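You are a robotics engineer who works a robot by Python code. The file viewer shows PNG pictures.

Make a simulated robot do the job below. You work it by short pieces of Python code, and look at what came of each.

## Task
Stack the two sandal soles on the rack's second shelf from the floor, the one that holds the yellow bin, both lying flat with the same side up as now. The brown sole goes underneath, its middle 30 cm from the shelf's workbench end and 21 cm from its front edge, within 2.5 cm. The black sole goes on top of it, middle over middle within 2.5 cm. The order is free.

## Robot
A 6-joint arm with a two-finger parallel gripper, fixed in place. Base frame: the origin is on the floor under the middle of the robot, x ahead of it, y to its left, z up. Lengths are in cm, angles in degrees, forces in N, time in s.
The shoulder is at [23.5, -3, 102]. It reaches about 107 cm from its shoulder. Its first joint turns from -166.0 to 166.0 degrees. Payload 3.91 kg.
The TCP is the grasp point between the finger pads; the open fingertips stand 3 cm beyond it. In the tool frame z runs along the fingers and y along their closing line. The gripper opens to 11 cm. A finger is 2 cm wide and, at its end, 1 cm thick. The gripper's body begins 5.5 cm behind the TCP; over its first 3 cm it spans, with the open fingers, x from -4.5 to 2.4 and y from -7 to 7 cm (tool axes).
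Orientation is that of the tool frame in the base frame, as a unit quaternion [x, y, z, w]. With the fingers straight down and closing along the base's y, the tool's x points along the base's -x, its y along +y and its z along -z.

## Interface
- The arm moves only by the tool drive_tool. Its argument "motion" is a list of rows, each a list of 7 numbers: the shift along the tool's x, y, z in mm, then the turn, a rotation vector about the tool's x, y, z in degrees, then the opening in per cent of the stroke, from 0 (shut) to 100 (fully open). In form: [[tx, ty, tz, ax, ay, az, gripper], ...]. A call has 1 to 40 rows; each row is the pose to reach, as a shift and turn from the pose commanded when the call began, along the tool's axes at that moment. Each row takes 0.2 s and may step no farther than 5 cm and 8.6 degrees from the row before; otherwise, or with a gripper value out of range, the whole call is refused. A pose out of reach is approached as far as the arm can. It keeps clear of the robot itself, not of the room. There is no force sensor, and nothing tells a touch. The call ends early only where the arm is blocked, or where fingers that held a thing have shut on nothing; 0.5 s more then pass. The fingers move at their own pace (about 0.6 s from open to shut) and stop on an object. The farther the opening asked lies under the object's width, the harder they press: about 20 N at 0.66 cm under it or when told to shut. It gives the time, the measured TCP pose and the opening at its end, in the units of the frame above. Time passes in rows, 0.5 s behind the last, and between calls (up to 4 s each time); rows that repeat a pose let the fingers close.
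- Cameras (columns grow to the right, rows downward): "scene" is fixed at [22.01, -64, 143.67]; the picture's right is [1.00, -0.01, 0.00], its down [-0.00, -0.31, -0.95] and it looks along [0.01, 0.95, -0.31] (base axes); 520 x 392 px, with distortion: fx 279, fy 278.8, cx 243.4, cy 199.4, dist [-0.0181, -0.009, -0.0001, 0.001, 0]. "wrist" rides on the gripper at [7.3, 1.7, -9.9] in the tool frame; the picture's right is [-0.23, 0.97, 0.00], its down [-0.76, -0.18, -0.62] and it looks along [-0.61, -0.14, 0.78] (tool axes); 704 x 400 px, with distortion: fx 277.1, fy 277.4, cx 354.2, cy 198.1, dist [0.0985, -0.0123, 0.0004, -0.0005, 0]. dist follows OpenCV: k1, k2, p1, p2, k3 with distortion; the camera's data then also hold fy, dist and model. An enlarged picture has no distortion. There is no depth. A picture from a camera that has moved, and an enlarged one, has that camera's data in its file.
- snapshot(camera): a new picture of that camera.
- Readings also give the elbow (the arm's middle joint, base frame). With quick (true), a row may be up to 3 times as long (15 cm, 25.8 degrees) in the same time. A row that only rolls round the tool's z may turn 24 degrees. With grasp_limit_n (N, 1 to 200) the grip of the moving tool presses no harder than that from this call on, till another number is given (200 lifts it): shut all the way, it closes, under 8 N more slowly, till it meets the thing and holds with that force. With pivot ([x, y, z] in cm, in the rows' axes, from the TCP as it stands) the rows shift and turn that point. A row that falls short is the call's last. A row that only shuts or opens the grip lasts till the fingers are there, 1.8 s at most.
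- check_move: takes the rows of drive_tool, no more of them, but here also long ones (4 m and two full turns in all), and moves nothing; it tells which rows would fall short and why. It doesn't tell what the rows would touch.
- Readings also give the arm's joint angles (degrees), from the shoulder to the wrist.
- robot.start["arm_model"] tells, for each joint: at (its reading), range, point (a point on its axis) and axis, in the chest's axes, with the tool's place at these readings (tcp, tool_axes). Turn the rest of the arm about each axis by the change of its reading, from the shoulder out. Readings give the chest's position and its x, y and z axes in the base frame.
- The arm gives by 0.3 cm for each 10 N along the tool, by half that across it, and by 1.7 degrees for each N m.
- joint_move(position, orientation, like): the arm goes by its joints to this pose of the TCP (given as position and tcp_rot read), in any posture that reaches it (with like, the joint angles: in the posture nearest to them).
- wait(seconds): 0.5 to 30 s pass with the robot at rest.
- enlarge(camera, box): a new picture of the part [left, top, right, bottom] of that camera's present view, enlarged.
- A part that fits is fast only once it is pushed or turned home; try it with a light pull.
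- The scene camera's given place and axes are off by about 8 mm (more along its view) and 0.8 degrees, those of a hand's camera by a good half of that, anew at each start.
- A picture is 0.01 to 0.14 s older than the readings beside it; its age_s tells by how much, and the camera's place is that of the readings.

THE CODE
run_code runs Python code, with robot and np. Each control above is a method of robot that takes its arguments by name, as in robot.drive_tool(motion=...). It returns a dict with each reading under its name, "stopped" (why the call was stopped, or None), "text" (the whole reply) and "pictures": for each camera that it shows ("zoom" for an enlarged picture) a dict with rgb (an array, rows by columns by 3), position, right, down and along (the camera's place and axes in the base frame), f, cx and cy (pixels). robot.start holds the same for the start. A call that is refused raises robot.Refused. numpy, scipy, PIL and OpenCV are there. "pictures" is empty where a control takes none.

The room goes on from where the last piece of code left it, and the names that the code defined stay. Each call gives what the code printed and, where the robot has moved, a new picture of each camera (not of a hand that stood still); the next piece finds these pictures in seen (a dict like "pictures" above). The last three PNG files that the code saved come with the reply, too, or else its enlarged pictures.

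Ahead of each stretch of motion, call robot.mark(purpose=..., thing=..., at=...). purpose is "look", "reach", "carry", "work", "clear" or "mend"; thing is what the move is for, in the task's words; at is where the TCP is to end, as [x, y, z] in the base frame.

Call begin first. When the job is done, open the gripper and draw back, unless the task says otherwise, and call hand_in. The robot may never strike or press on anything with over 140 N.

Request:
begin()

```text
The code runs in /workdir/runs/start0.
time_s: 0.0
position: [55.12, 25.7, 113.42]
tcp_rot: [0.0, 1.0, 0.0, 0.0]
width: 11.0
joint angles: [-42.1, -4.3, 0.0, 114.9, 0.0, 69.4, 42.1]
elbow: [24.14, -2.44, 145.36]
chest position: [23.57, 0.04, 102.01]
chest axes: [[1.0, 0.0, -0.0001], [0.0, 1.0, 0.0], [0.0001, 0.0, 1.0]]
at 0 s; pictures: scene, wrist
```

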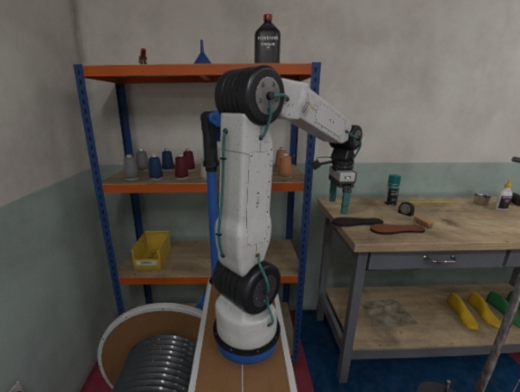

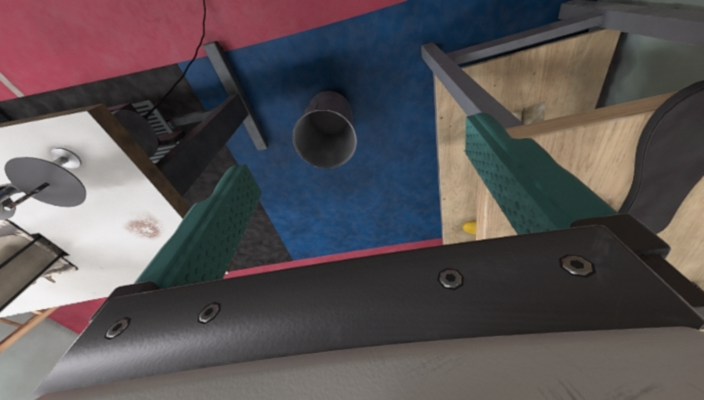

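```python
print(robot.start.keys())
print(robot.start['arm_model'])
for k,v in robot.start['pictures'].items():
    print(k,{a:b for a,b in v.items() if a!='rgb'})
from PIL import Image
z1=robot.enlarge(camera='scene',box=[310,170,450,275])
z2=robot.enlarge(camera='scene',box=[100,170,320,336])
z3=robot.enlarge(camera='scene',box=[0,0,520,392])
for z in (z1,z2,z3):
    v=z['pictures']['zoom'];print(v['rgb'].shape,{a:b for a,b in v.items() if a!='rgb'})
```

```text
dict_keys(['stopped', 'text', 'time_s', 'position', 'tcp_rot', 'width', 'joint angles', 'elbow', 'chest position', 'chest axes', 'pictures', 'arm_model'])
{'at': [-42.13, -4.26, 0.0, 114.87, 0.0, 69.39, 42.13], 'range': [[-164.0, 164.0], [-84.0, 118.0], [0.0, 0.0], [2.0, 147.0], [-164.0, 164.0], [-115.0, 115.0], [-172.0, 172.0]], 'point': [[-0.01, -3.0, -14.99], [-0.01, -3.0, 0.01], [-0.72, -3.65, 12.87], [0.68, -2.38, 43.2], [11.31, 7.24, 42.23], [31.61, 25.6, 31.94], [31.61, 25.6, 24.94]], 'axis': [[0.0001, 0.0, -1.0], [-0.6708, 0.7416, 0.0], [0.0, 0.0, 0.0], [-0.6708, 0.7416, 0.0], [0.6942, 0.6279, -0.352], [-0.6708, 0.7416, 0.0], [0.0001, 0.0, -1.0]], 'slides': [False, False, False, False, False, False, False], 'tcp': [31.61, 25.6, 11.44], 'tool_axes': [[-1.0, 0.0, -0.0001], [0.0, 1.0, 0.0], [0.0001, 0.0, -1.0]]}
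scene {'position': array([ 22.01, -64.  , 143.67]), 'right': array([ 0.9999, -0.0137,  0.    ]), 'down': array([-0.0043, -0.3106, -0.9505]), 'along': array([ 0.013 ,  0.9504, -0.3106]), 'f': 279.0, 'cx': 243.4, 'cy': 199.4, 'fy': 278.8, 'dist': array([-0.0181, -0.009 , -0.0001,  0.001 ,  0.    ]), 'model': 'radial', 'age_s': 0.028}
wrist {'position': array([ 47.65,  27.3 , 123.22]), 'right': array([ 2.258e-01,  9.742e-01, -1.000e-04]), 'down': array([ 0.7616, -0.1764,  0.6235]), 'along': array([ 0.6074, -0.1408, -0.7818]), 'f': 277.1, 'cx': 354.2, 'cy': 198.1, 'fy': 277.4, 'dist': array([ 0.0985, -0.0123,  0.0004, -0.0005,  0.    ]), 'model': 'radial', 'age_s': 0.042}
(392, 520, 3) {'position': array([ 22.01, -64.  , 143.67]), 'right': array([ 0.9999, -0.0137,  0.    ]), 'down': array([-0.0043, -0.3106, -0.9505]), 'along': array([ 0.013 ,  0.9504, -0.3106]), 'f': 1017.1, 'cx': -243.1, 'cy': 110.2, 'age_s': 0.028}
(392, 520, 3) {'position': array([ 22.01, -64.  , 143.67]), 'right': array([ 0.9999, -0.0137,  0.    ]), 'down': array([-0.0043, -0.3106, -0.9505]), 'along': array([ 0.013 ,  0.9504, -0.3106]), 'f': 649.7, 'cx': 339.6, 'cy': 68.8, 'age_s': 0.028}
(392, 520, 3) {'position': array([ 22.01, -64.  , 143.67]), 'right': array([ 0.9999, -0.0137,  0.    ]), 'down': array([-0.0043, -0.3106, -0.9505]), 'along': array([ 0.013 ,  0.9504, -0.3106]), 'f': 264.1, 'cx': 242.7, 'cy': 199.2, 'age_s': 0.028}
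at 0 s; pictures: 002_zoom.png, 003_zoom.png, 004_zoom.png
```

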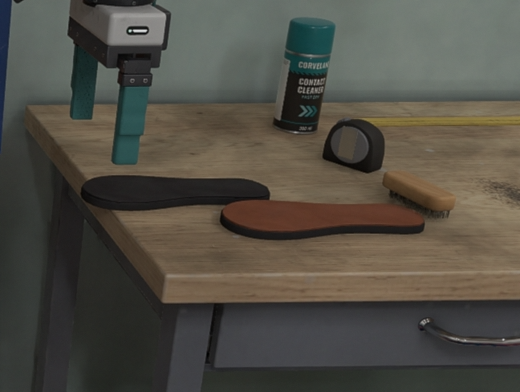

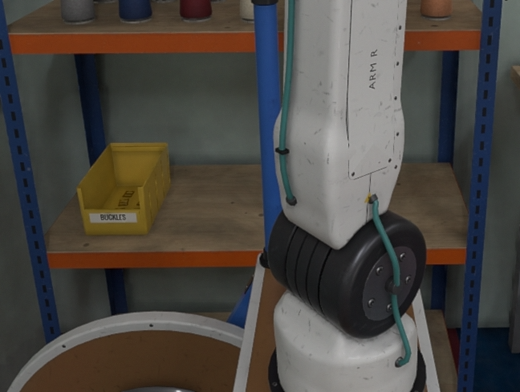

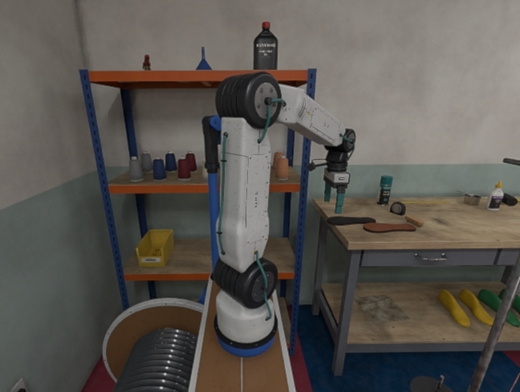

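```python
import cv2
from scipy.spatial.transform import Rotation as Rot
def ray(c,u,v):
    if 'dist' in c:
        K=np.array([[c['f'],0,c['cx']],[0,c.get('fy',c['f']),c['cy']],[0,0,1.]])
        p=cv2.undistortPoints(np.array([[[u,v]]],float),K,np.array(c['dist'],float))[0,0]
    else:
        p=[(u-c['cx'])/c['f'],(v-c['cy'])/c['f']]
    d=np.array(c['along'])+p[0]*np.array(c['right'])+p[1]*np.array(c['down'])
    return np.array(c['position'],float),d/np.linalg.norm(d)
def onp(c,u,v,val,ax=2):
    o,d=ray(c,u,v);return o+d*(val-o[ax])/d[ax]
def proj(c,P):
    P=np.atleast_2d(P)-c['position']
    X=np.stack([P@c['right'],P@c['down'],P@c['along']],1)
    K=np.array([[c['f'],0,c['cx']],[0,c.get('fy',c['f']),c['cy']],[0,0,1.]])
    return cv2.projectPoints(X,np.zeros(3),np.zeros(3),K,np.array(c.get('dist',np.zeros(5)),float))[0][:,0]
def tri(*rs):
    A=np.zeros((3,3));b=np.zeros(3)
    for o,d in rs:
        M=np.eye(3)-np.outer(d,d);A+=M;b+=M@o
    p=np.linalg.solve(A,b)
    return p,[np.linalg.norm(np.cross(p-o,d)) for o,d in rs]
def save(c,name,s=2):
    im=Image.fromarray(c['rgb']);im.resize((int(im.width*s),int(im.height*s)),Image.LANCZOS).save(name)
def zoom(cam,box):
    return robot.enlarge(camera=cam,box=box)['pictures']['zoom']
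np.set_printoptions(precision=2,suppress=True)
S0=robot.start['pictures']['scene'];W0=robot.start['pictures']['wrist']
Z1=z1['pictures']['zoom'];Z2=z2['pictures']['zoom'];Z3=z3['pictures']['zoom']
Za=zoom('scene',[325,195,435,260]);save(Za,'a.png')
Zb=zoom('scene',[260,230,400,392]);save(Zb,'b.png')
Zc=zoom('wrist',[400,0,704,260]);save(Zc,'c.png')
```

```text
at 0 s; pictures: a.png, b.png, c.png
```

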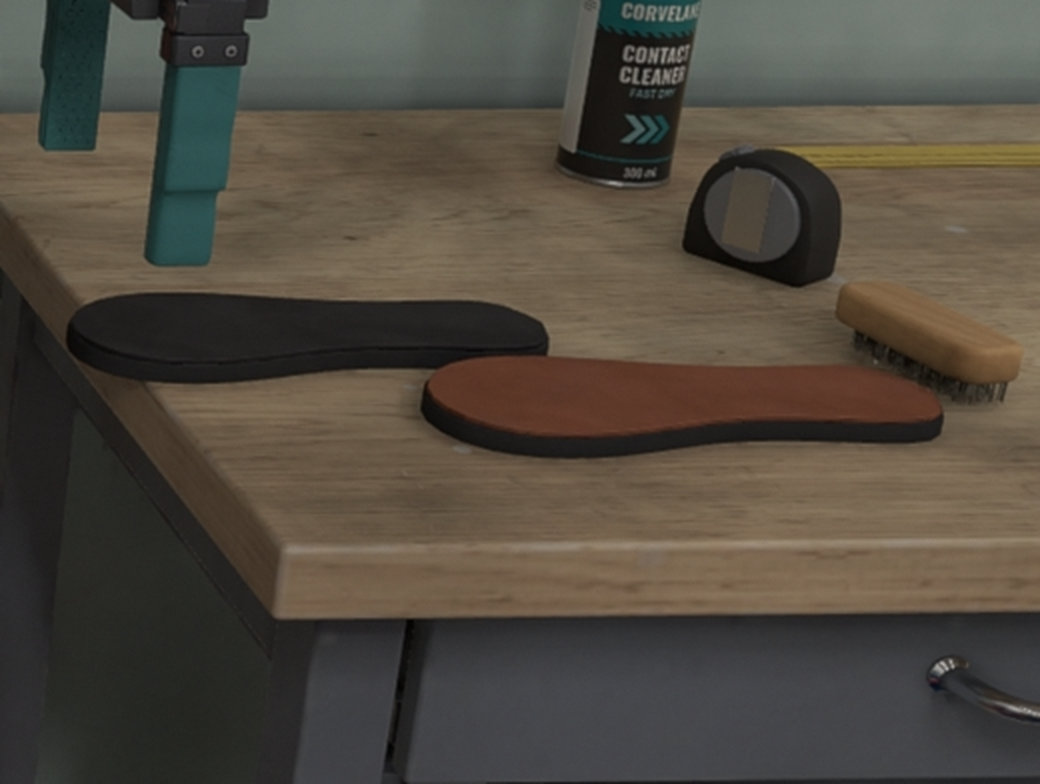

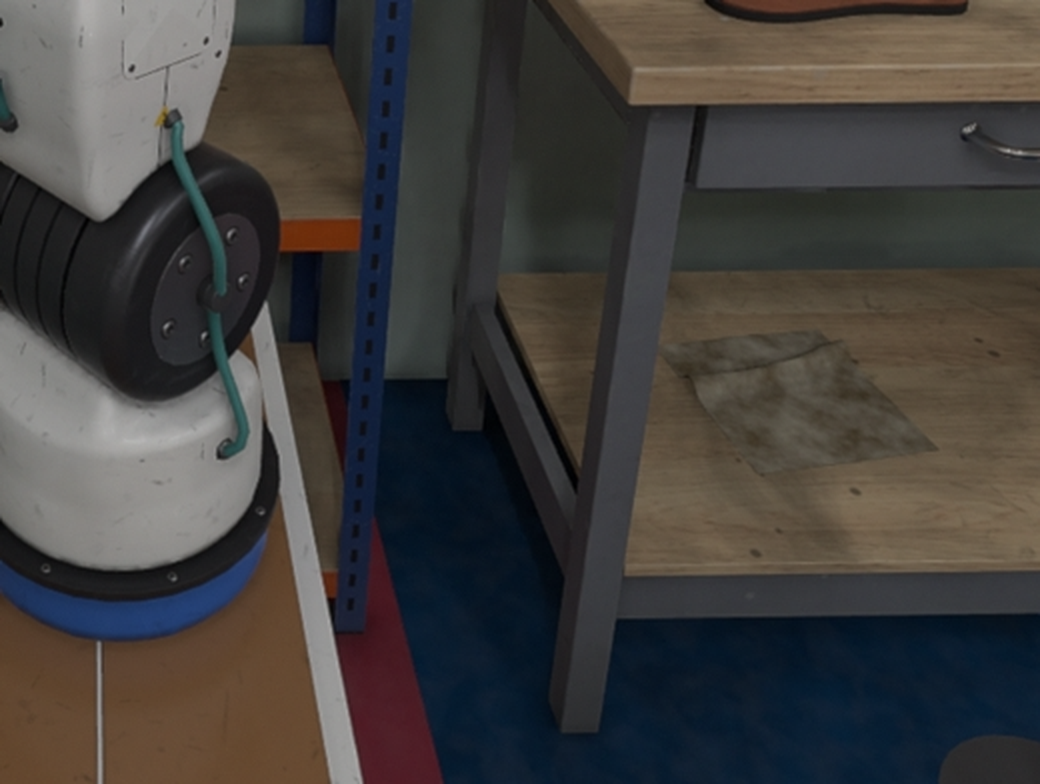

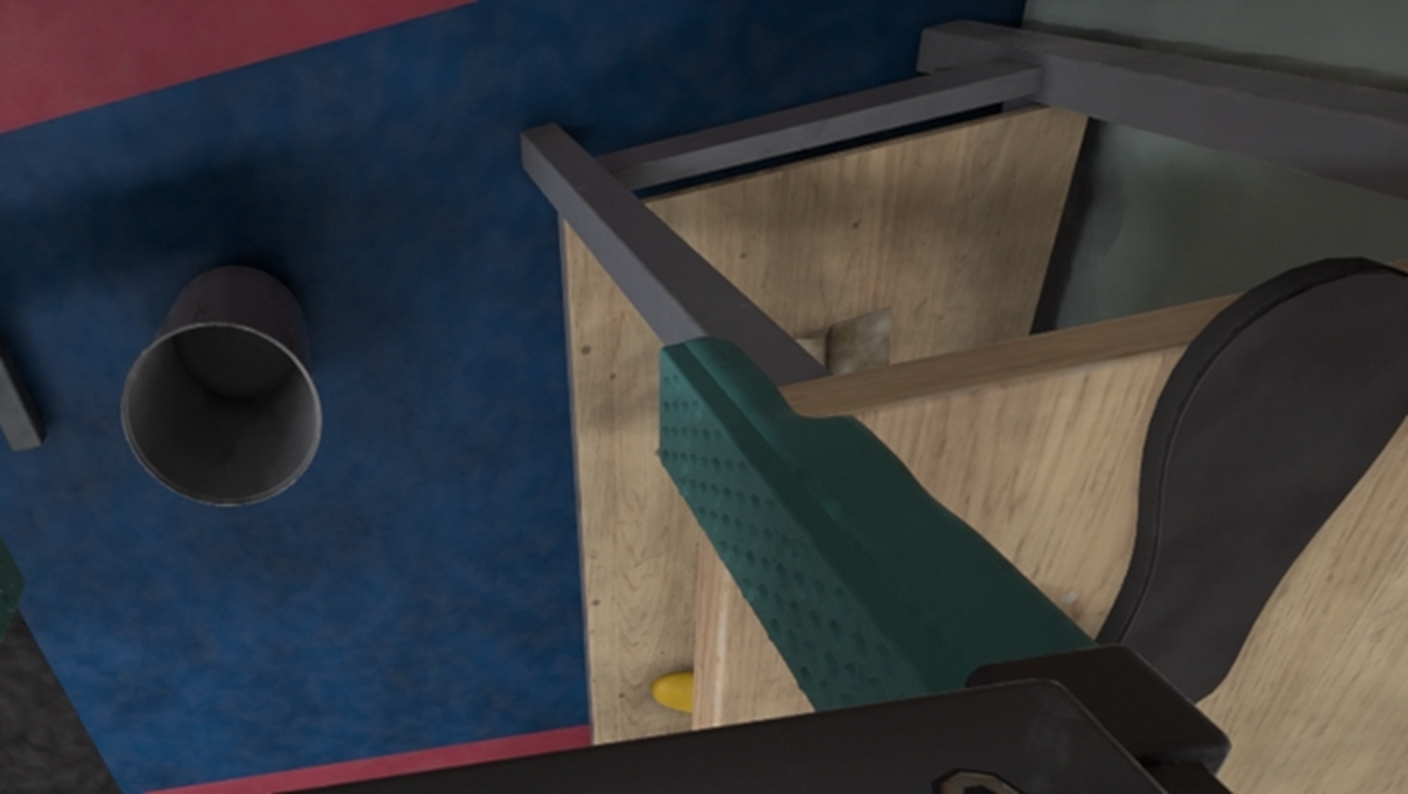

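```python
print('bench foot',onp(Zb,560/2,732/2,0),onp(Zb,598/2,732/2,0))
print('bench foot w',onp(Zc,523/2,134/2,0),onp(Zc,556/2,124/2,0))
print('bench rear foot',onp(Zb,452/2,431/2,0),onp(Zb,481/2,431/2,0), onp(Zc,924/2,30/2,0),onp(Zc,960/2,21/2,0))
print('rack foot',onp(Zb,337/2,632/2,0),onp(Zb,364/2,632/2,0))
print('wall',onp(Zb,410/2,379/2,0))
for y in (44,46,48,50): print('bench corner',onp(Za,283/2,546/2,y,1),onp(Za,1030/2,540/2,y,1))
for y in (70,72,74,76): print('shelf front',onp(Zb,360/2,219/2,y,1),onp(Z2,48,253,y,1),onp(Z2,480,30,y,1),onp(Z2,480,50,y,1))
for z in (86,88,90,92):
    print(z,'edge scene',onp(Za,283/2,546/2,z),onp(Za,5/2,205/2,z),' wrist',onp(Zc,860/2,410/2,z),onp(Zc,1180/2,345/2,z))
Zd=zoom('scene',[100,215,200,290]);save(Zd,'a.png')
Ze=zoom('scene',[240,215,340,290]);save(Ze,'b.png')
Zf=zoom('scene',[90,90,330,270]);save(Zf,'c.png')
```

```text
bench foot [76.26 48.47  0.  ] [80.66 48.41  0.  ]
bench foot w [76.1  47.77  0.  ] [75.9  51.89  0.  ]
bench rear foot [76.46 96.43  0.  ] [80.82 96.37  0.  ] [75.67 94.92  0.  ] [75.67 98.88  0.  ]
rack foot [52.88 62.07  0.  ] [56.26 62.03  0.  ]
wall [ 72.81 107.83   0.  ]
bench corner [72.01 44.   87.65] [107.07  44.    87.71]
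bench corner [72.93 46.   86.61] [108.64  46.    86.68]
bench corner [73.86 48.   85.57] [110.22  48.    85.64]
bench corner [74.79 50.   84.54] [111.79  50.    84.6 ]
shelf front [54.04 70.   54.57] [-45.41  70.    54.17] [ 53.82  70.   108.46] [ 54.12  70.   104.01]
shelf front [54.52 72.   53.24] [-46.42  72.    52.83] [ 54.3   72.   107.93] [ 54.6   72.   103.41]
shelf front [55.   74.   51.91] [-47.43  74.    51.5 ] [ 54.77  74.   107.41] [ 55.08  74.   102.82]
shelf front [55.48 76.   50.58] [-48.43  76.    50.16] [ 55.25  76.   106.88] [ 55.56  76.   102.23]
86 edge scene [73.48 47.18 86.  ] [74.32 95.32 86.  ]  wrist [71.34 47.76 86.  ] [71.21 61.02 86.  ]
88 edge scene [71.69 43.32 88.  ] [72.5 89.8 88. ]  wrist [70.07 46.66 88.  ] [69.94 59.21 88.  ]
90 edge scene [69.91 39.47 90.  ] [70.69 84.27 90.  ]  wrist [68.8  45.56 90.  ] [68.68 57.4  90.  ]
92 edge scene [68.12 35.61 92.  ] [68.87 78.75 92.  ]  wrist [67.52 44.46 92.  ] [67.41 55.59 92.  ]
at 0 s; pictures: a.png, b.png, c.png
```

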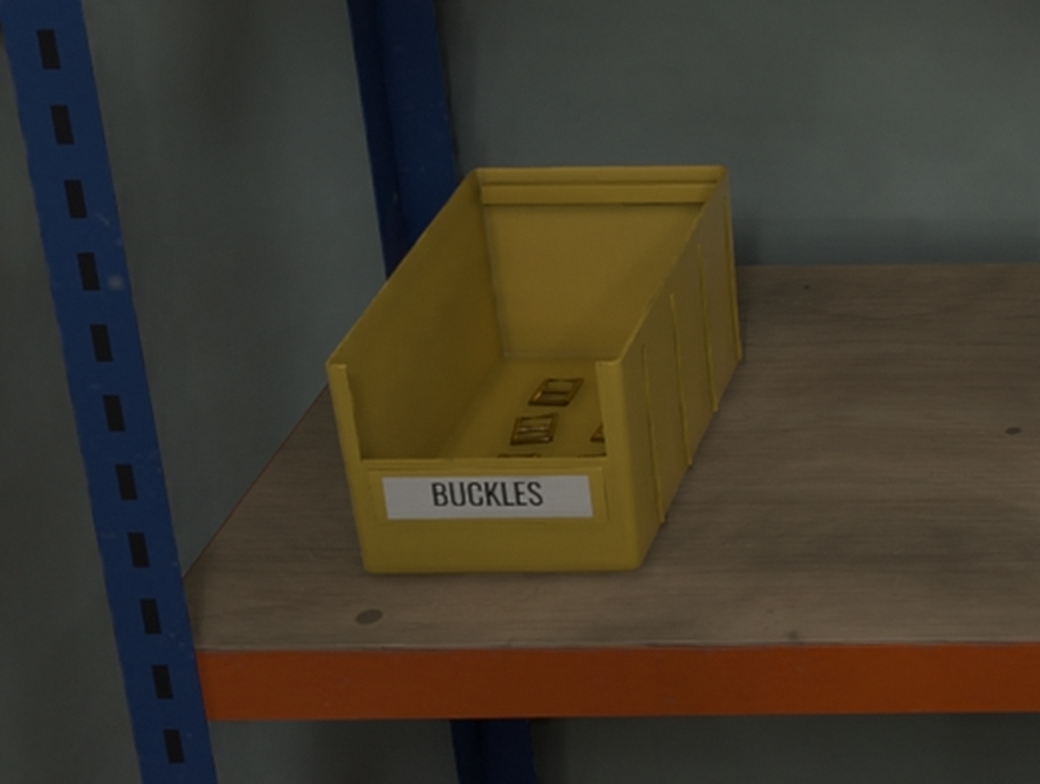

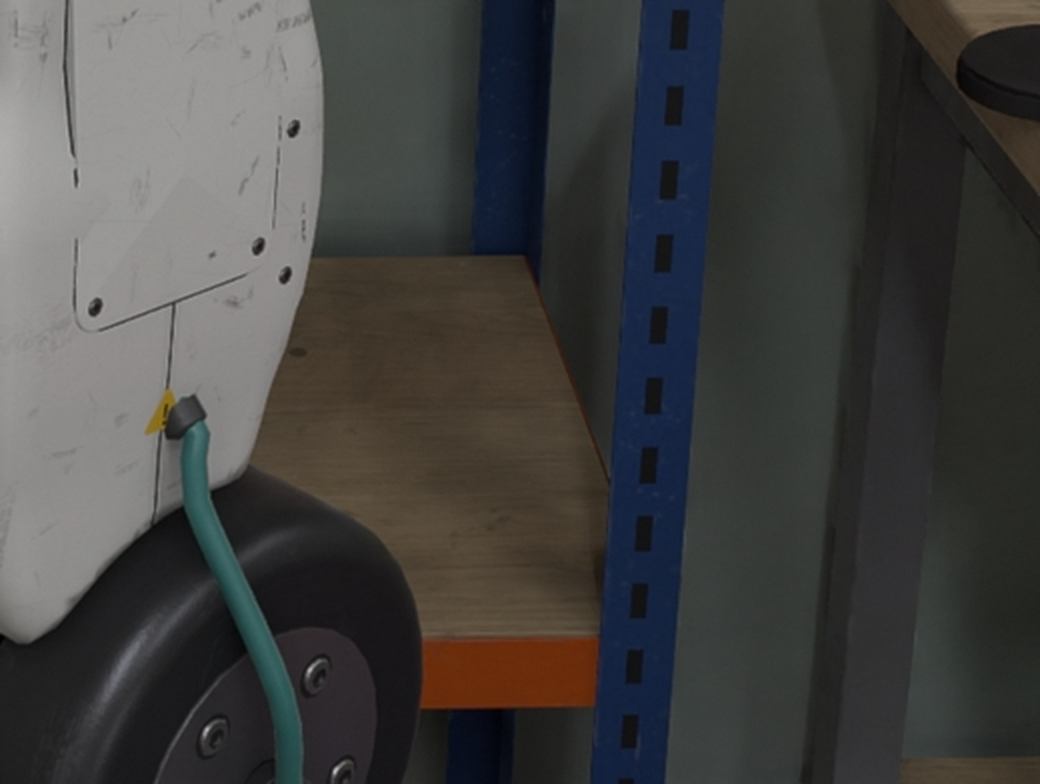

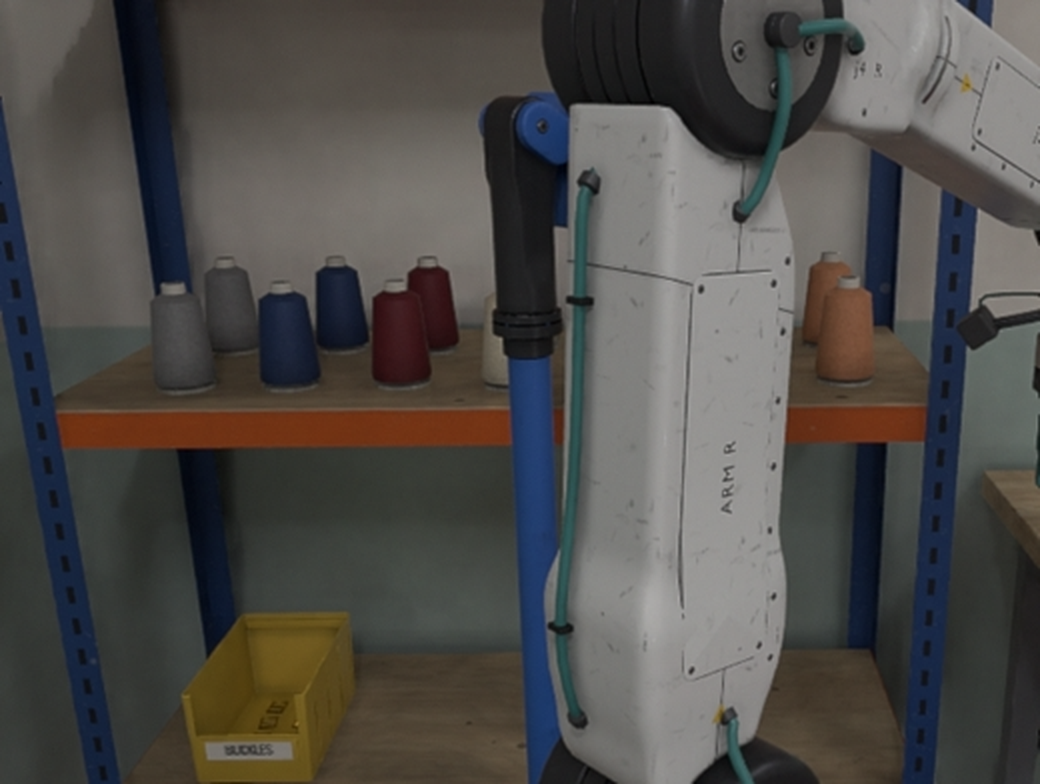

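```python
Zg=zoom('scene',[160,250,310,392]);save(Zg,'a.png')
Zh=zoom('scene',[170,90,270,190]);save(Zh,'b.png')
Zi=zoom('scene',[290,105,410,225]);save(Zi,'c.png')
```

```text
at 0 s; pictures: a.png, b.png, c.png
```

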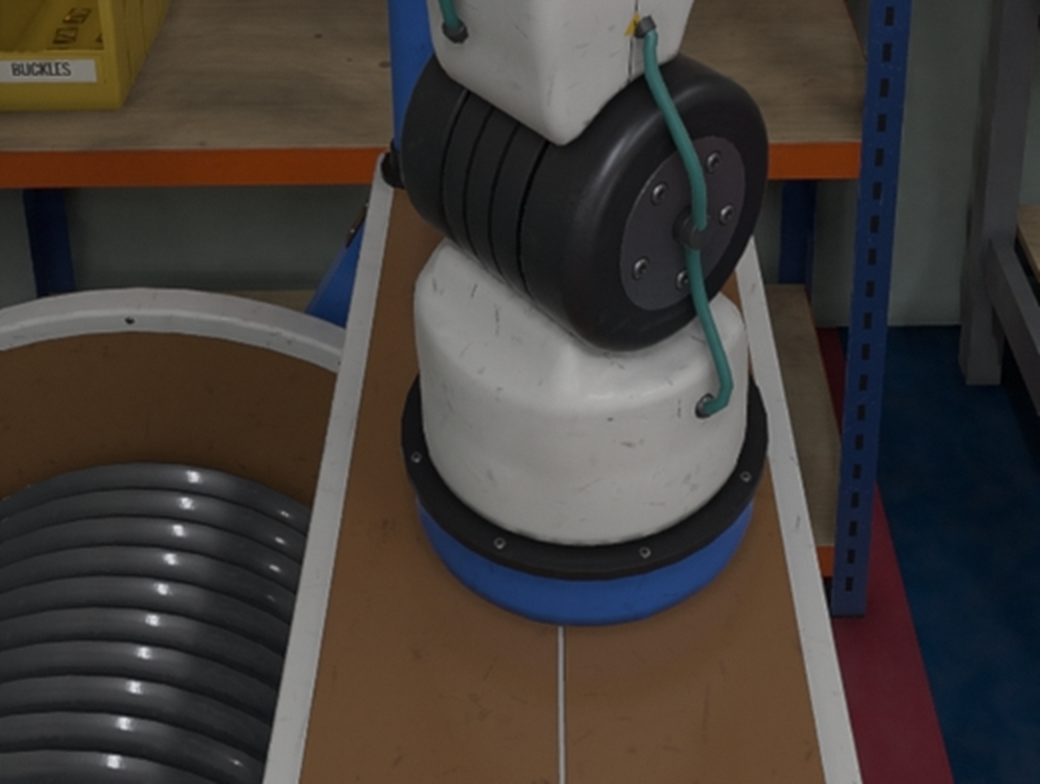

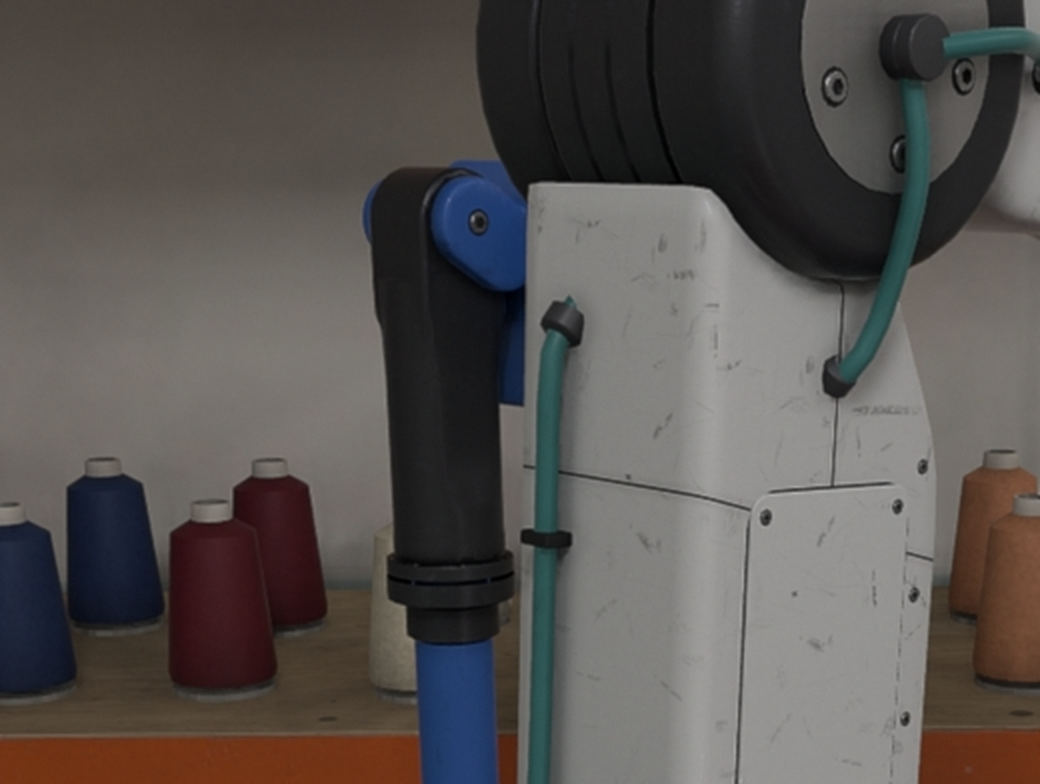

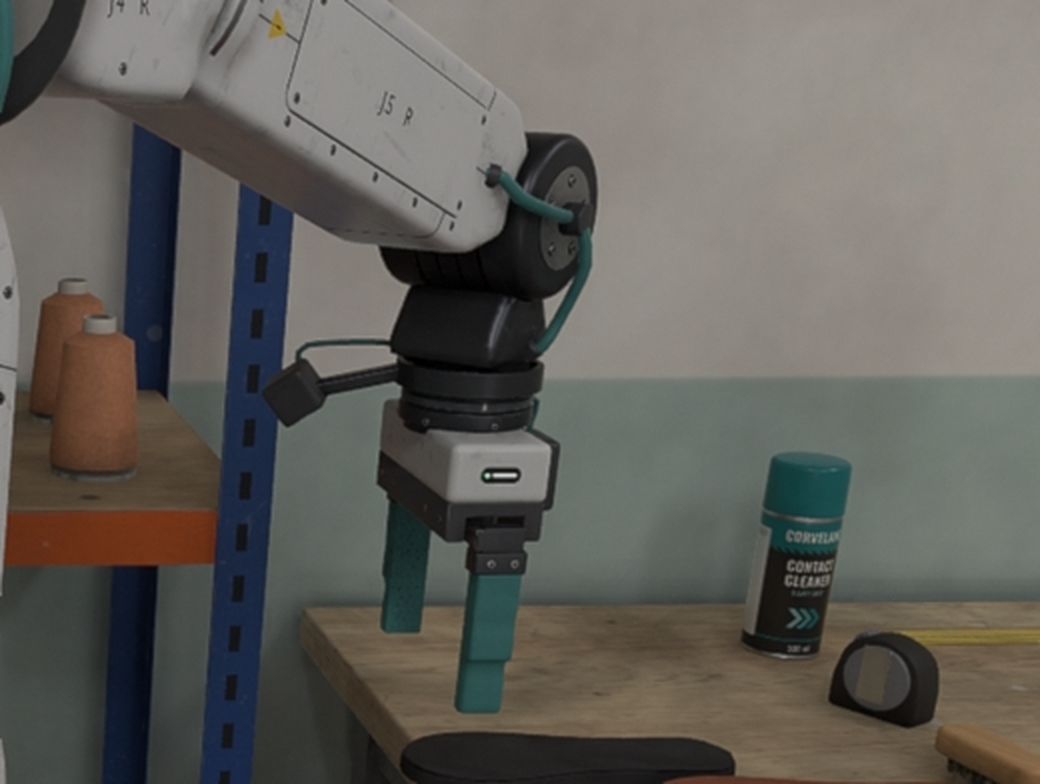

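```python
def topview(c,z,x0,x1,y0,y1,s=20,grid=5,gain=1.0):
    xs=np.arange(x0,x1,1/s);ys=np.arange(y1,y0,-1/s)
    X,Y=np.meshgrid(xs,ys);P=np.stack([X.ravel(),Y.ravel(),np.full(X.size,z)],1)
    Q=P-c['position'];xc=Q@c['right'];yc=Q@c['down'];zc=Q@c['along']
    a=xc/zc;b=yc/zc
    if 'dist' in c:
        k1,k2,p1,p2,k3=c['dist'];r2=a*a+b*b;f=1+k1*r2+k2*r2**2
        a,b=a*f+2*p1*a*b+p2*(r2+2*a*a),b*f+p1*(r2+2*b*b)+2*p2*a*b
        a[r2>3]=1e3
    a[zc<0]=1e3
    u=(c['f']*a+c['cx']).reshape(X.shape).astype(np.float32);v=(c.get('fy',c['f'])*b+c['cy']).reshape(X.shape).astype(np.float32)
    im=cv2.remap(np.ascontiguousarray(c['rgb']),u,v,cv2.INTER_CUBIC)
    im=np.clip(im*gain,0,255).astype(np.uint8)
    if grid:
        for x in np.arange(np.ceil(x0/grid)*grid,x1,grid):
            for y in np.arange(np.ceil(y0/grid)*grid,y1,grid):
                cv2.drawMarker(im,(int((x-x0)*s),int((y1-y)*s)),(0,255,255),cv2.MARKER_CROSS,6,1)
            cv2.putText(im,'%g'%x,(int((x-x0)*s),12),0,0.4,(255,255,0))
        for y in np.arange(np.ceil(y0/grid)*grid,y1,grid): cv2.putText(im,'%g'%y,(0,int((y1-y)*s)),0,0.4,(255,255,0))
    return im
Image.fromarray(topview(Za,88.3,65,120,40,85,gain=1.5)).save('a.png')
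AM=robot.start['arm_model'];CH=np.array(robot.start['chest position'])
def fk(q,pts=False):
    T=np.eye(4);out=[]
    for i in range(7):
        a=np.array(AM['axis'][i],float);p=np.array(AM['point'][i],float)
        out.append((T@np.r_[p,1])[:3]+CH)
        if np.linalg.norm(a)<.5: continue
        R=Rot.from_rotvec(a/np.linalg.norm(a)*np.radians(q[i]-AM['at'][i])).as_matrix()
        M=np.eye(4);M[:3,:3]=R;M[:3,3]=p-R@p;T=T@M
    p=(T@np.r_[AM['tcp'],1])[:3]+CH;R=T[:3,:3]@np.array(AM['tool_axes']).T
    return (p,R,np.array(out)) if pts else (p,R)
for e in (2,5,10,15,20,30,40):
    q=list(AM['at']);q[3]=e;o=fk(q,1)[2];print(e,np.linalg.norm(o[5]-o[1]))
```

```text
2 86.13514790061735
5 86.28293136811429
10 86.39779656130705
15 86.34819863826232
20 86.13423201144565
30 85.21513394689457
40 83.64749725889784
at 0 s; pictures: a.png
```

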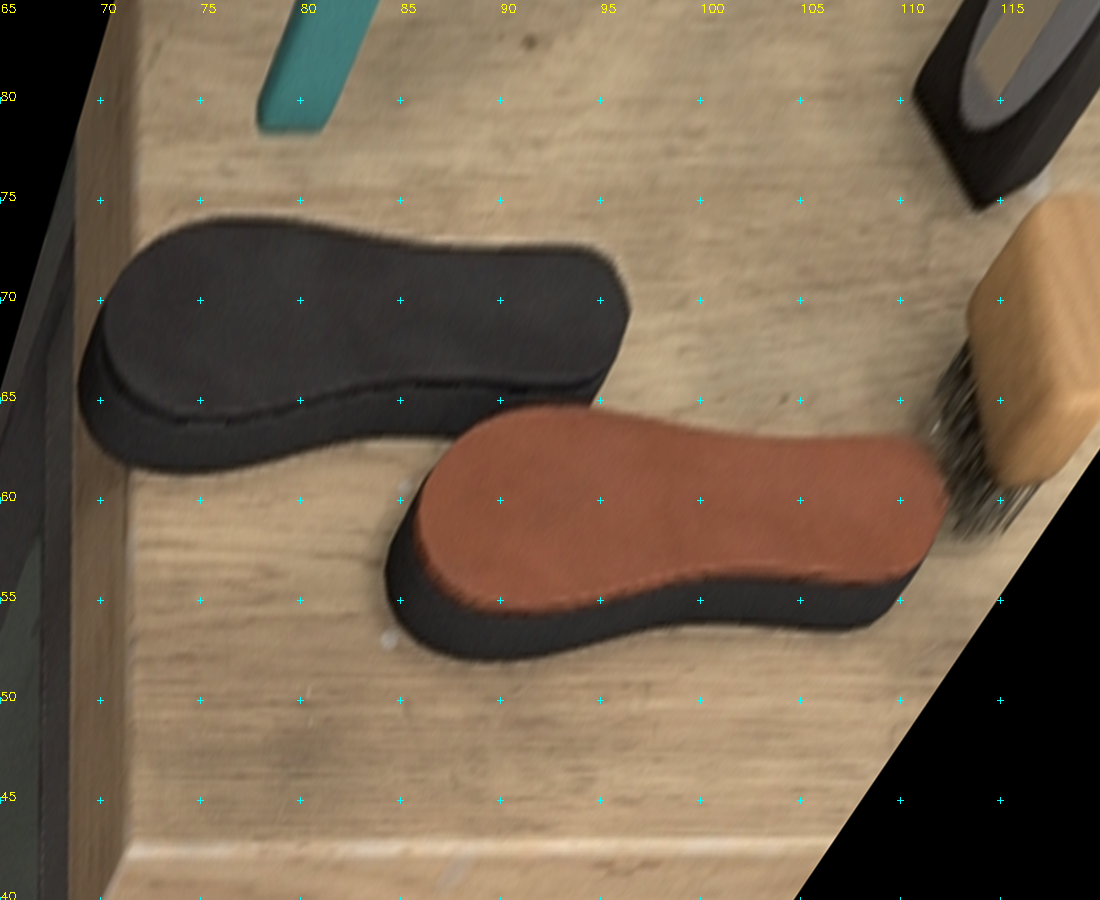

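```python
Zj=zoom('wrist',[540,60,704,320])
Image.fromarray(topview(W0,88.3,65,120,40,85,gain=1.2)).save('a.png')
save(Zj,'b.png')
print(tri(ray(Za,462/2,450/2),ray(Zc,1069/2,600/2)))
p=np.array(robot.start['position'])
print(proj(Zi,[p+[-1,-6.5,-3],p+[1,-6.5,-3],p+[-1,5.5,-3],p+[1,5.5,-3]])*2)
print(proj(Zc,[p+[-1,5.5,-3],p+[1,5.5,-3]])*2)
```

```text
(array([89.76, 63.58, 82.9 ]), [np.float64(0.4933957232789222), np.float64(0.49339572327892584)])
[[447.57 729.12]
 [487.53 728.92]
 [374.58 650.  ]
 [410.06 649.83]]
[[658.79 354.38]
 [657.24 466.22]]
at 0 s; pictures: a.png, b.png
```

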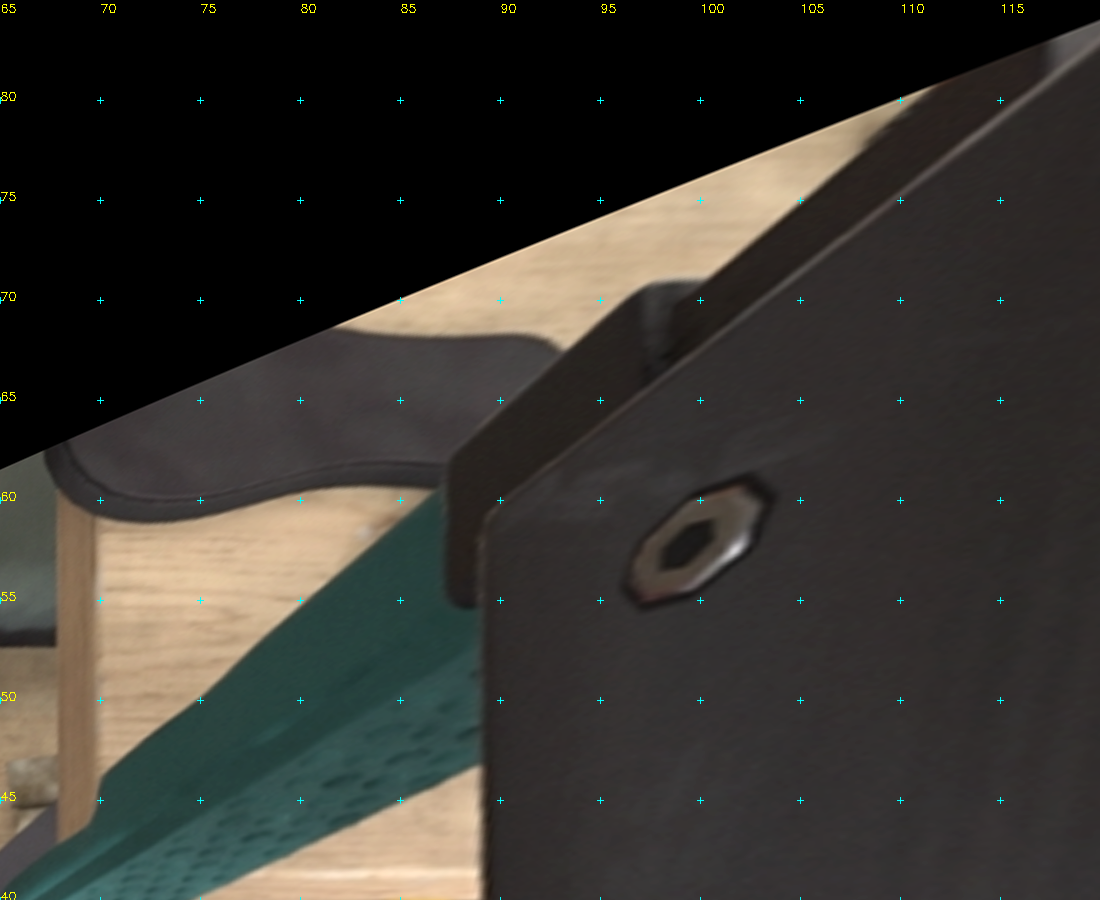

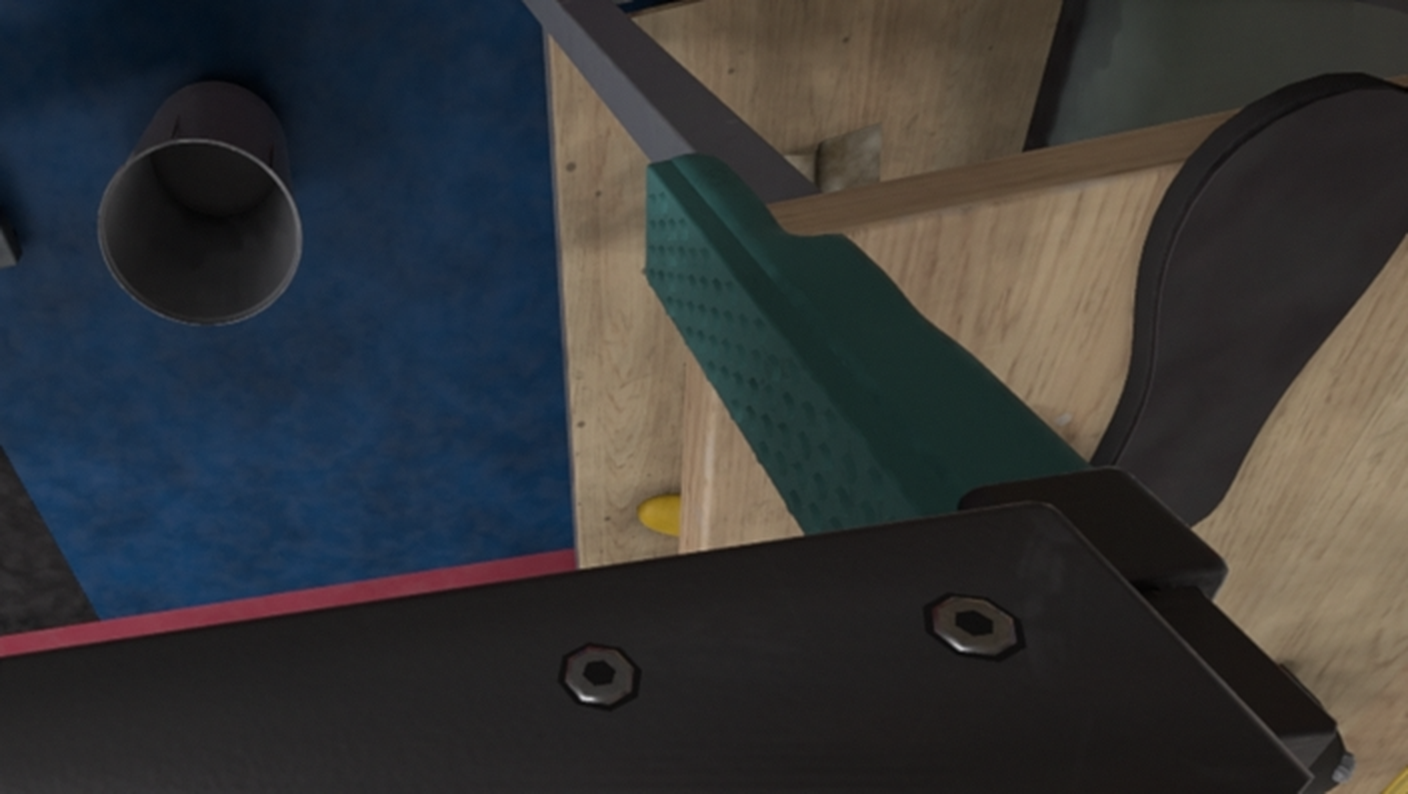

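```python
from scipy.interpolate import PchipInterpolator, CubicSpline
from scipy.optimize import least_squares
R0=np.diag([-1.,1,-1])
def Rt(yaw,tilt): return (Rot.from_euler('z',yaw,degrees=True)*Rot.from_euler('y',-tilt,degrees=True)).as_matrix()@R0
cur=np.array([55.15,25.67,113.43,0,0,100.])   # x y z yaw tilt grip (commanded)
def plan(wps,v=4.0,w=7.0,start=None,nmin=3):
    W=np.vstack([cur if start is None else start]+[np.array(a,float) for a in wps])
    d=np.maximum(np.linalg.norm(np.diff(W[:,:3],axis=0),axis=1)/v,np.linalg.norm(np.diff(W[:,3:5],axis=0),axis=1)/w)
    s=np.r_[0,np.cumsum(np.maximum(d,1e-3))]
    f=PchipInterpolator(s,W)
    ss=np.linspace(0,s[-1],1000);P=f(ss)
    dd=np.maximum(np.linalg.norm(np.diff(P[:,:3],axis=0),axis=1)/v,np.linalg.norm(np.diff(P[:,3:5],axis=0),axis=1)/w)
    L=np.r_[0,np.cumsum(dd+1e-9)]
    n=nmin
    while True:
        k=np.arange(n);sp=np.minimum(1,np.minimum((k+1)/2.5,(n-k)/3.5))
        if sp.sum()>=L[-1]:break
        n+=1
    t=np.cumsum(sp)/sp.sum()*L[-1]
    return f(np.interp(t,L,ss))
def rows(P,start=None):
    c=cur if start is None else start
    Rc=Rt(*c[3:5]);out=[]
    for p in P:
        out.append([float(a) for a in np.r_[Rc.T@(p[:3]-c[:3])*10,Rot.from_matrix(Rc.T@Rt(*p[3:5])).as_rotvec(degrees=True),np.clip(p[5],0,100)]])
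    return out
last=robot.start
def go(P,**k):
    global cur,last
    last=robot.drive_tool(motion=rows(P),**k);cur=np.array(P[-1],float)
    print(last['text']);print('cmd',cur,'rot err',Rot.from_matrix(Rot.from_quat(last['tcp_rot']).as_matrix()@Rt(*cur[3:5]).T).as_rotvec(degrees=True))
    return last
def ik(p,q0):
    R=Rt(*p[3:5]);idx=[0,1,3,4,5,6]
    def f(x):
        q=np.zeros(7);q[idx]=x;a,b=fk(q);return np.r_[a-p[:3],Rot.from_matrix(b@R.T).as_rotvec(degrees=True)*.5]
    r=least_squares(f,np.array(q0)[idx]);q=np.zeros(7);q[idx]=r.x;return q,np.linalg.norm(r.fun)
P=plan([[75,46,106,0,14,100]])
print(len(P),robot.check_move(motion=rows(P))['text'])
print(robot.check_move(motion=rows([np.array([75,46,106,0,14,100]),np.array([95.5,54.7,91.3,0,28,90])]))['text'])
print(ik(np.array([95.5,54.7,91.3,0,28,90]),AM['at']))
robot.mark(purpose='reach',thing='brown sole',at=[95.5,54.7,91.3])
r1=go(P)
```

```text
10 every row is in reach
every row is in reach
(array([-42.78,  70.06,   0.  ,  29.95, -21.49,  60.48,  50.23]), np.float64(1.1862090226853662e-12))
time_s: 2.5
position: [74.89, 45.8, 105.99]
tcp_rot: [-0.003, 0.993, -0.001, 0.122]
width: 11.0
joint angles: [-46.5, 30.9, 0.0, 79.2, -11.7, 60.8, 51.2]
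elbow: [41.15, 15.65, 137.02]
joints allow a turn about the tool's z of: [120.0, -220.0]
chest position: [23.57, 0.04, 102.01]
chest axes: [[1.0, 0.0, -0.0001], [0.0, 1.0, -0.0001], [0.0001, 0.0001, 1.0]]
cmd [ 75.  46. 106.   0.  14. 100.] rot err [-0.16 -0.01  0.33]
at 3 s; pictures: scene, wrist
```

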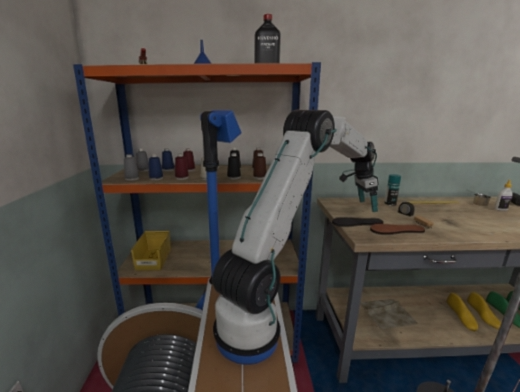

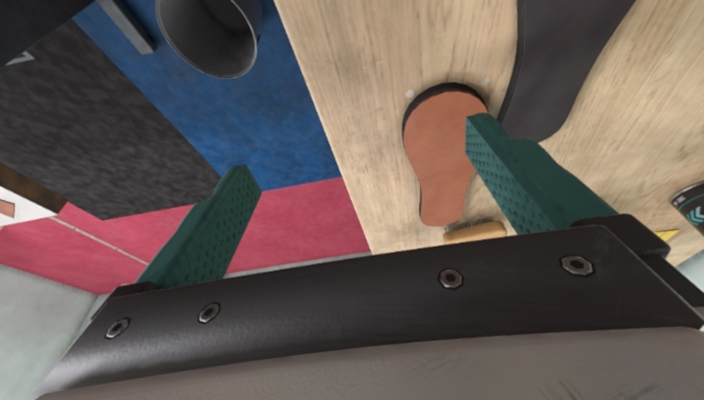

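```python
W1=seen['wrist'];S1=seen['scene']
Zk=zoom('wrist',[340,60,600,260]);save(Zk,'b.png')
Zl=zoom('scene',[325,160,435,260])
Zm=zoom('scene',[150,100,330,300]);save(Zm,'c.png')
Image.fromarray(topview(W1,88.3,65,120,35,80,gain=1.2)).save('a.png')
```

```text
at 3 s; pictures: b.png, c.png, a.png
```

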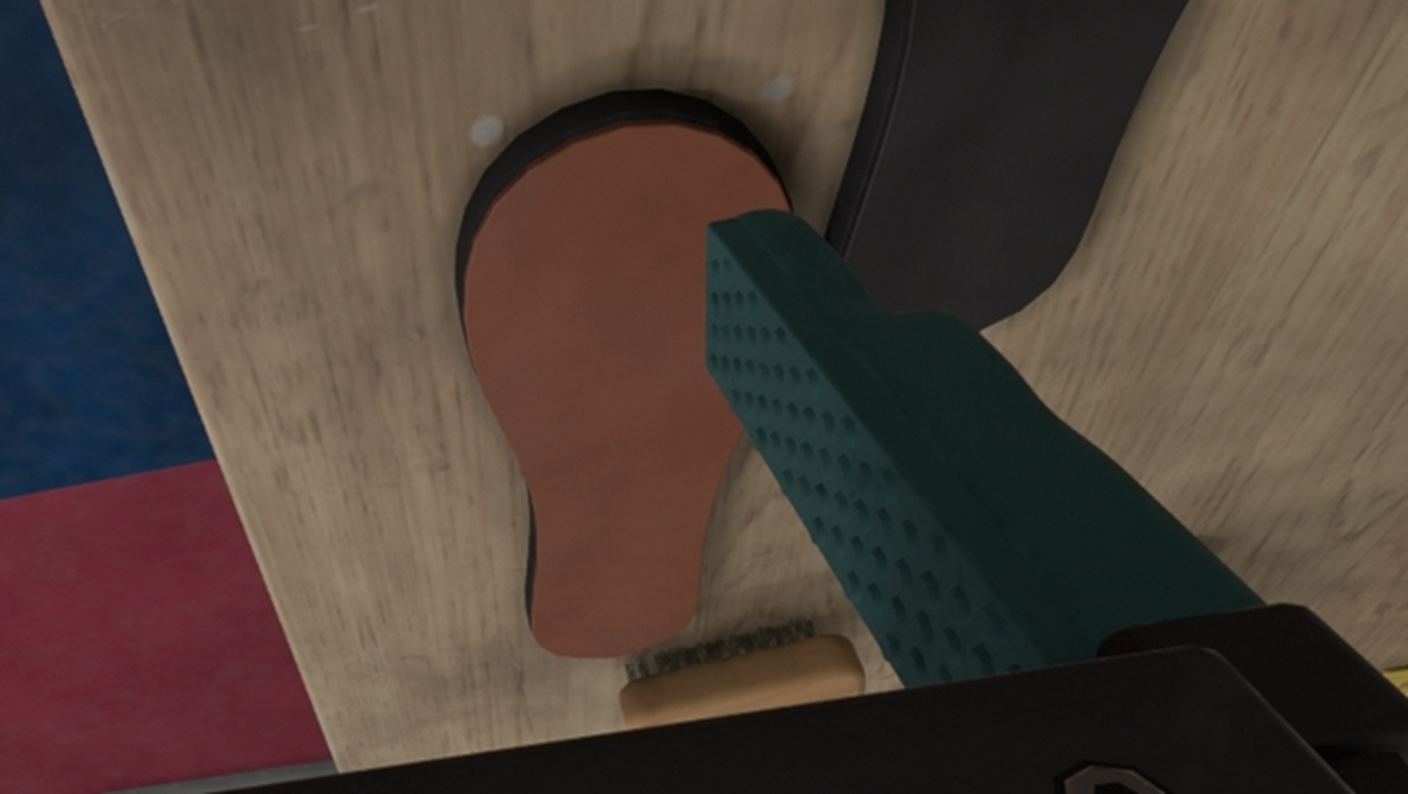

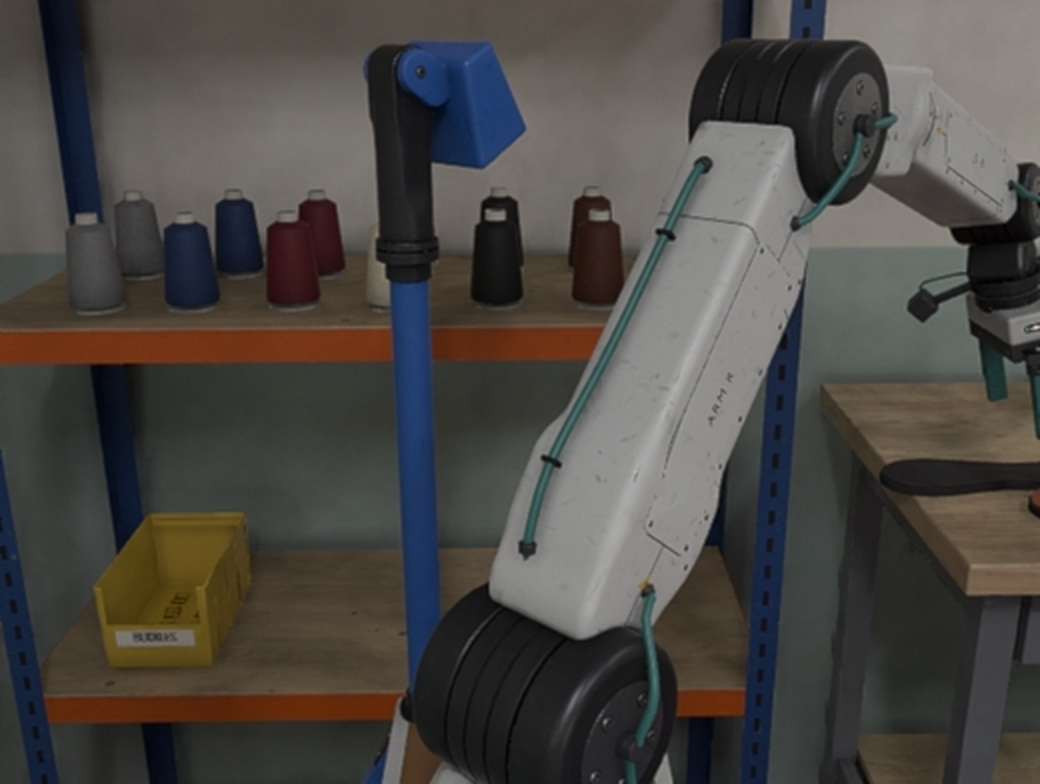

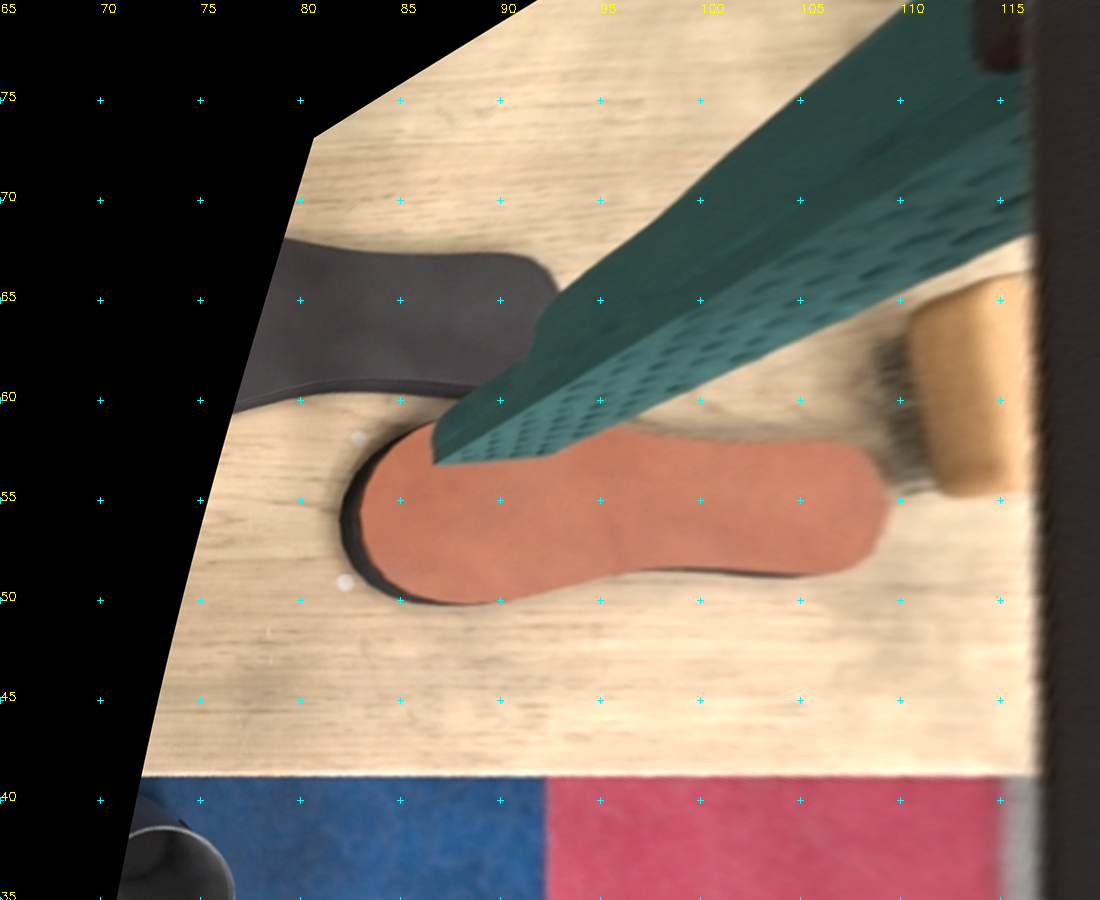

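```python
print(tri(ray(Zk,778/2,90/2),ray(Zc,1069/2,600/2)))
P=plan([[88,54.2,97.5,0,26,90]])
print(len(P),robot.check_move(motion=rows(P))['text'])
robot.mark(purpose='reach',thing='brown sole',at=[94.5,54.2,91.8])
r2=go(P)
Zn=zoom('wrist',[180,0,540,205]);save(Zn,'b.png')
Zo=zoom('scene',[345,180,435,248]);save(Zo,'c.png')
W2=robot.snapshot(camera='wrist')['pictures']['wrist']
Image.fromarray(topview(W2,88.3,65,120,35,80,gain=1.2)).save('a.png')
```

```text
(array([82.51, 57.77, 89.13]), [np.float64(0.1239801342114247), np.float64(0.12398013421139445)])
7 every row is in reach
time_s: 4.6
position: [88.05, 53.98, 97.41]
tcp_rot: [0.0, 0.975, -0.003, 0.224]
width: 9.78
joint angles: [-45.8, 54.1, 0.0, 51.9, -21.9, 57.5, 54.9]
elbow: [49.65, 23.56, 124.32]
joints allow a turn about the tool's z of: [110.0, -220.0]
chest position: [23.57, 0.05, 102.01]
chest axes: [[1.0, 0.0, -0.0001], [0.0, 1.0, -0.0002], [0.0001, 0.0002, 1.0]]
cmd [88.  54.2 97.5  0.  26.  90. ] rot err [-0.33  0.12 -0.08]
at 5 s; pictures: scene, wrist, b.png, c.png, a.png
```

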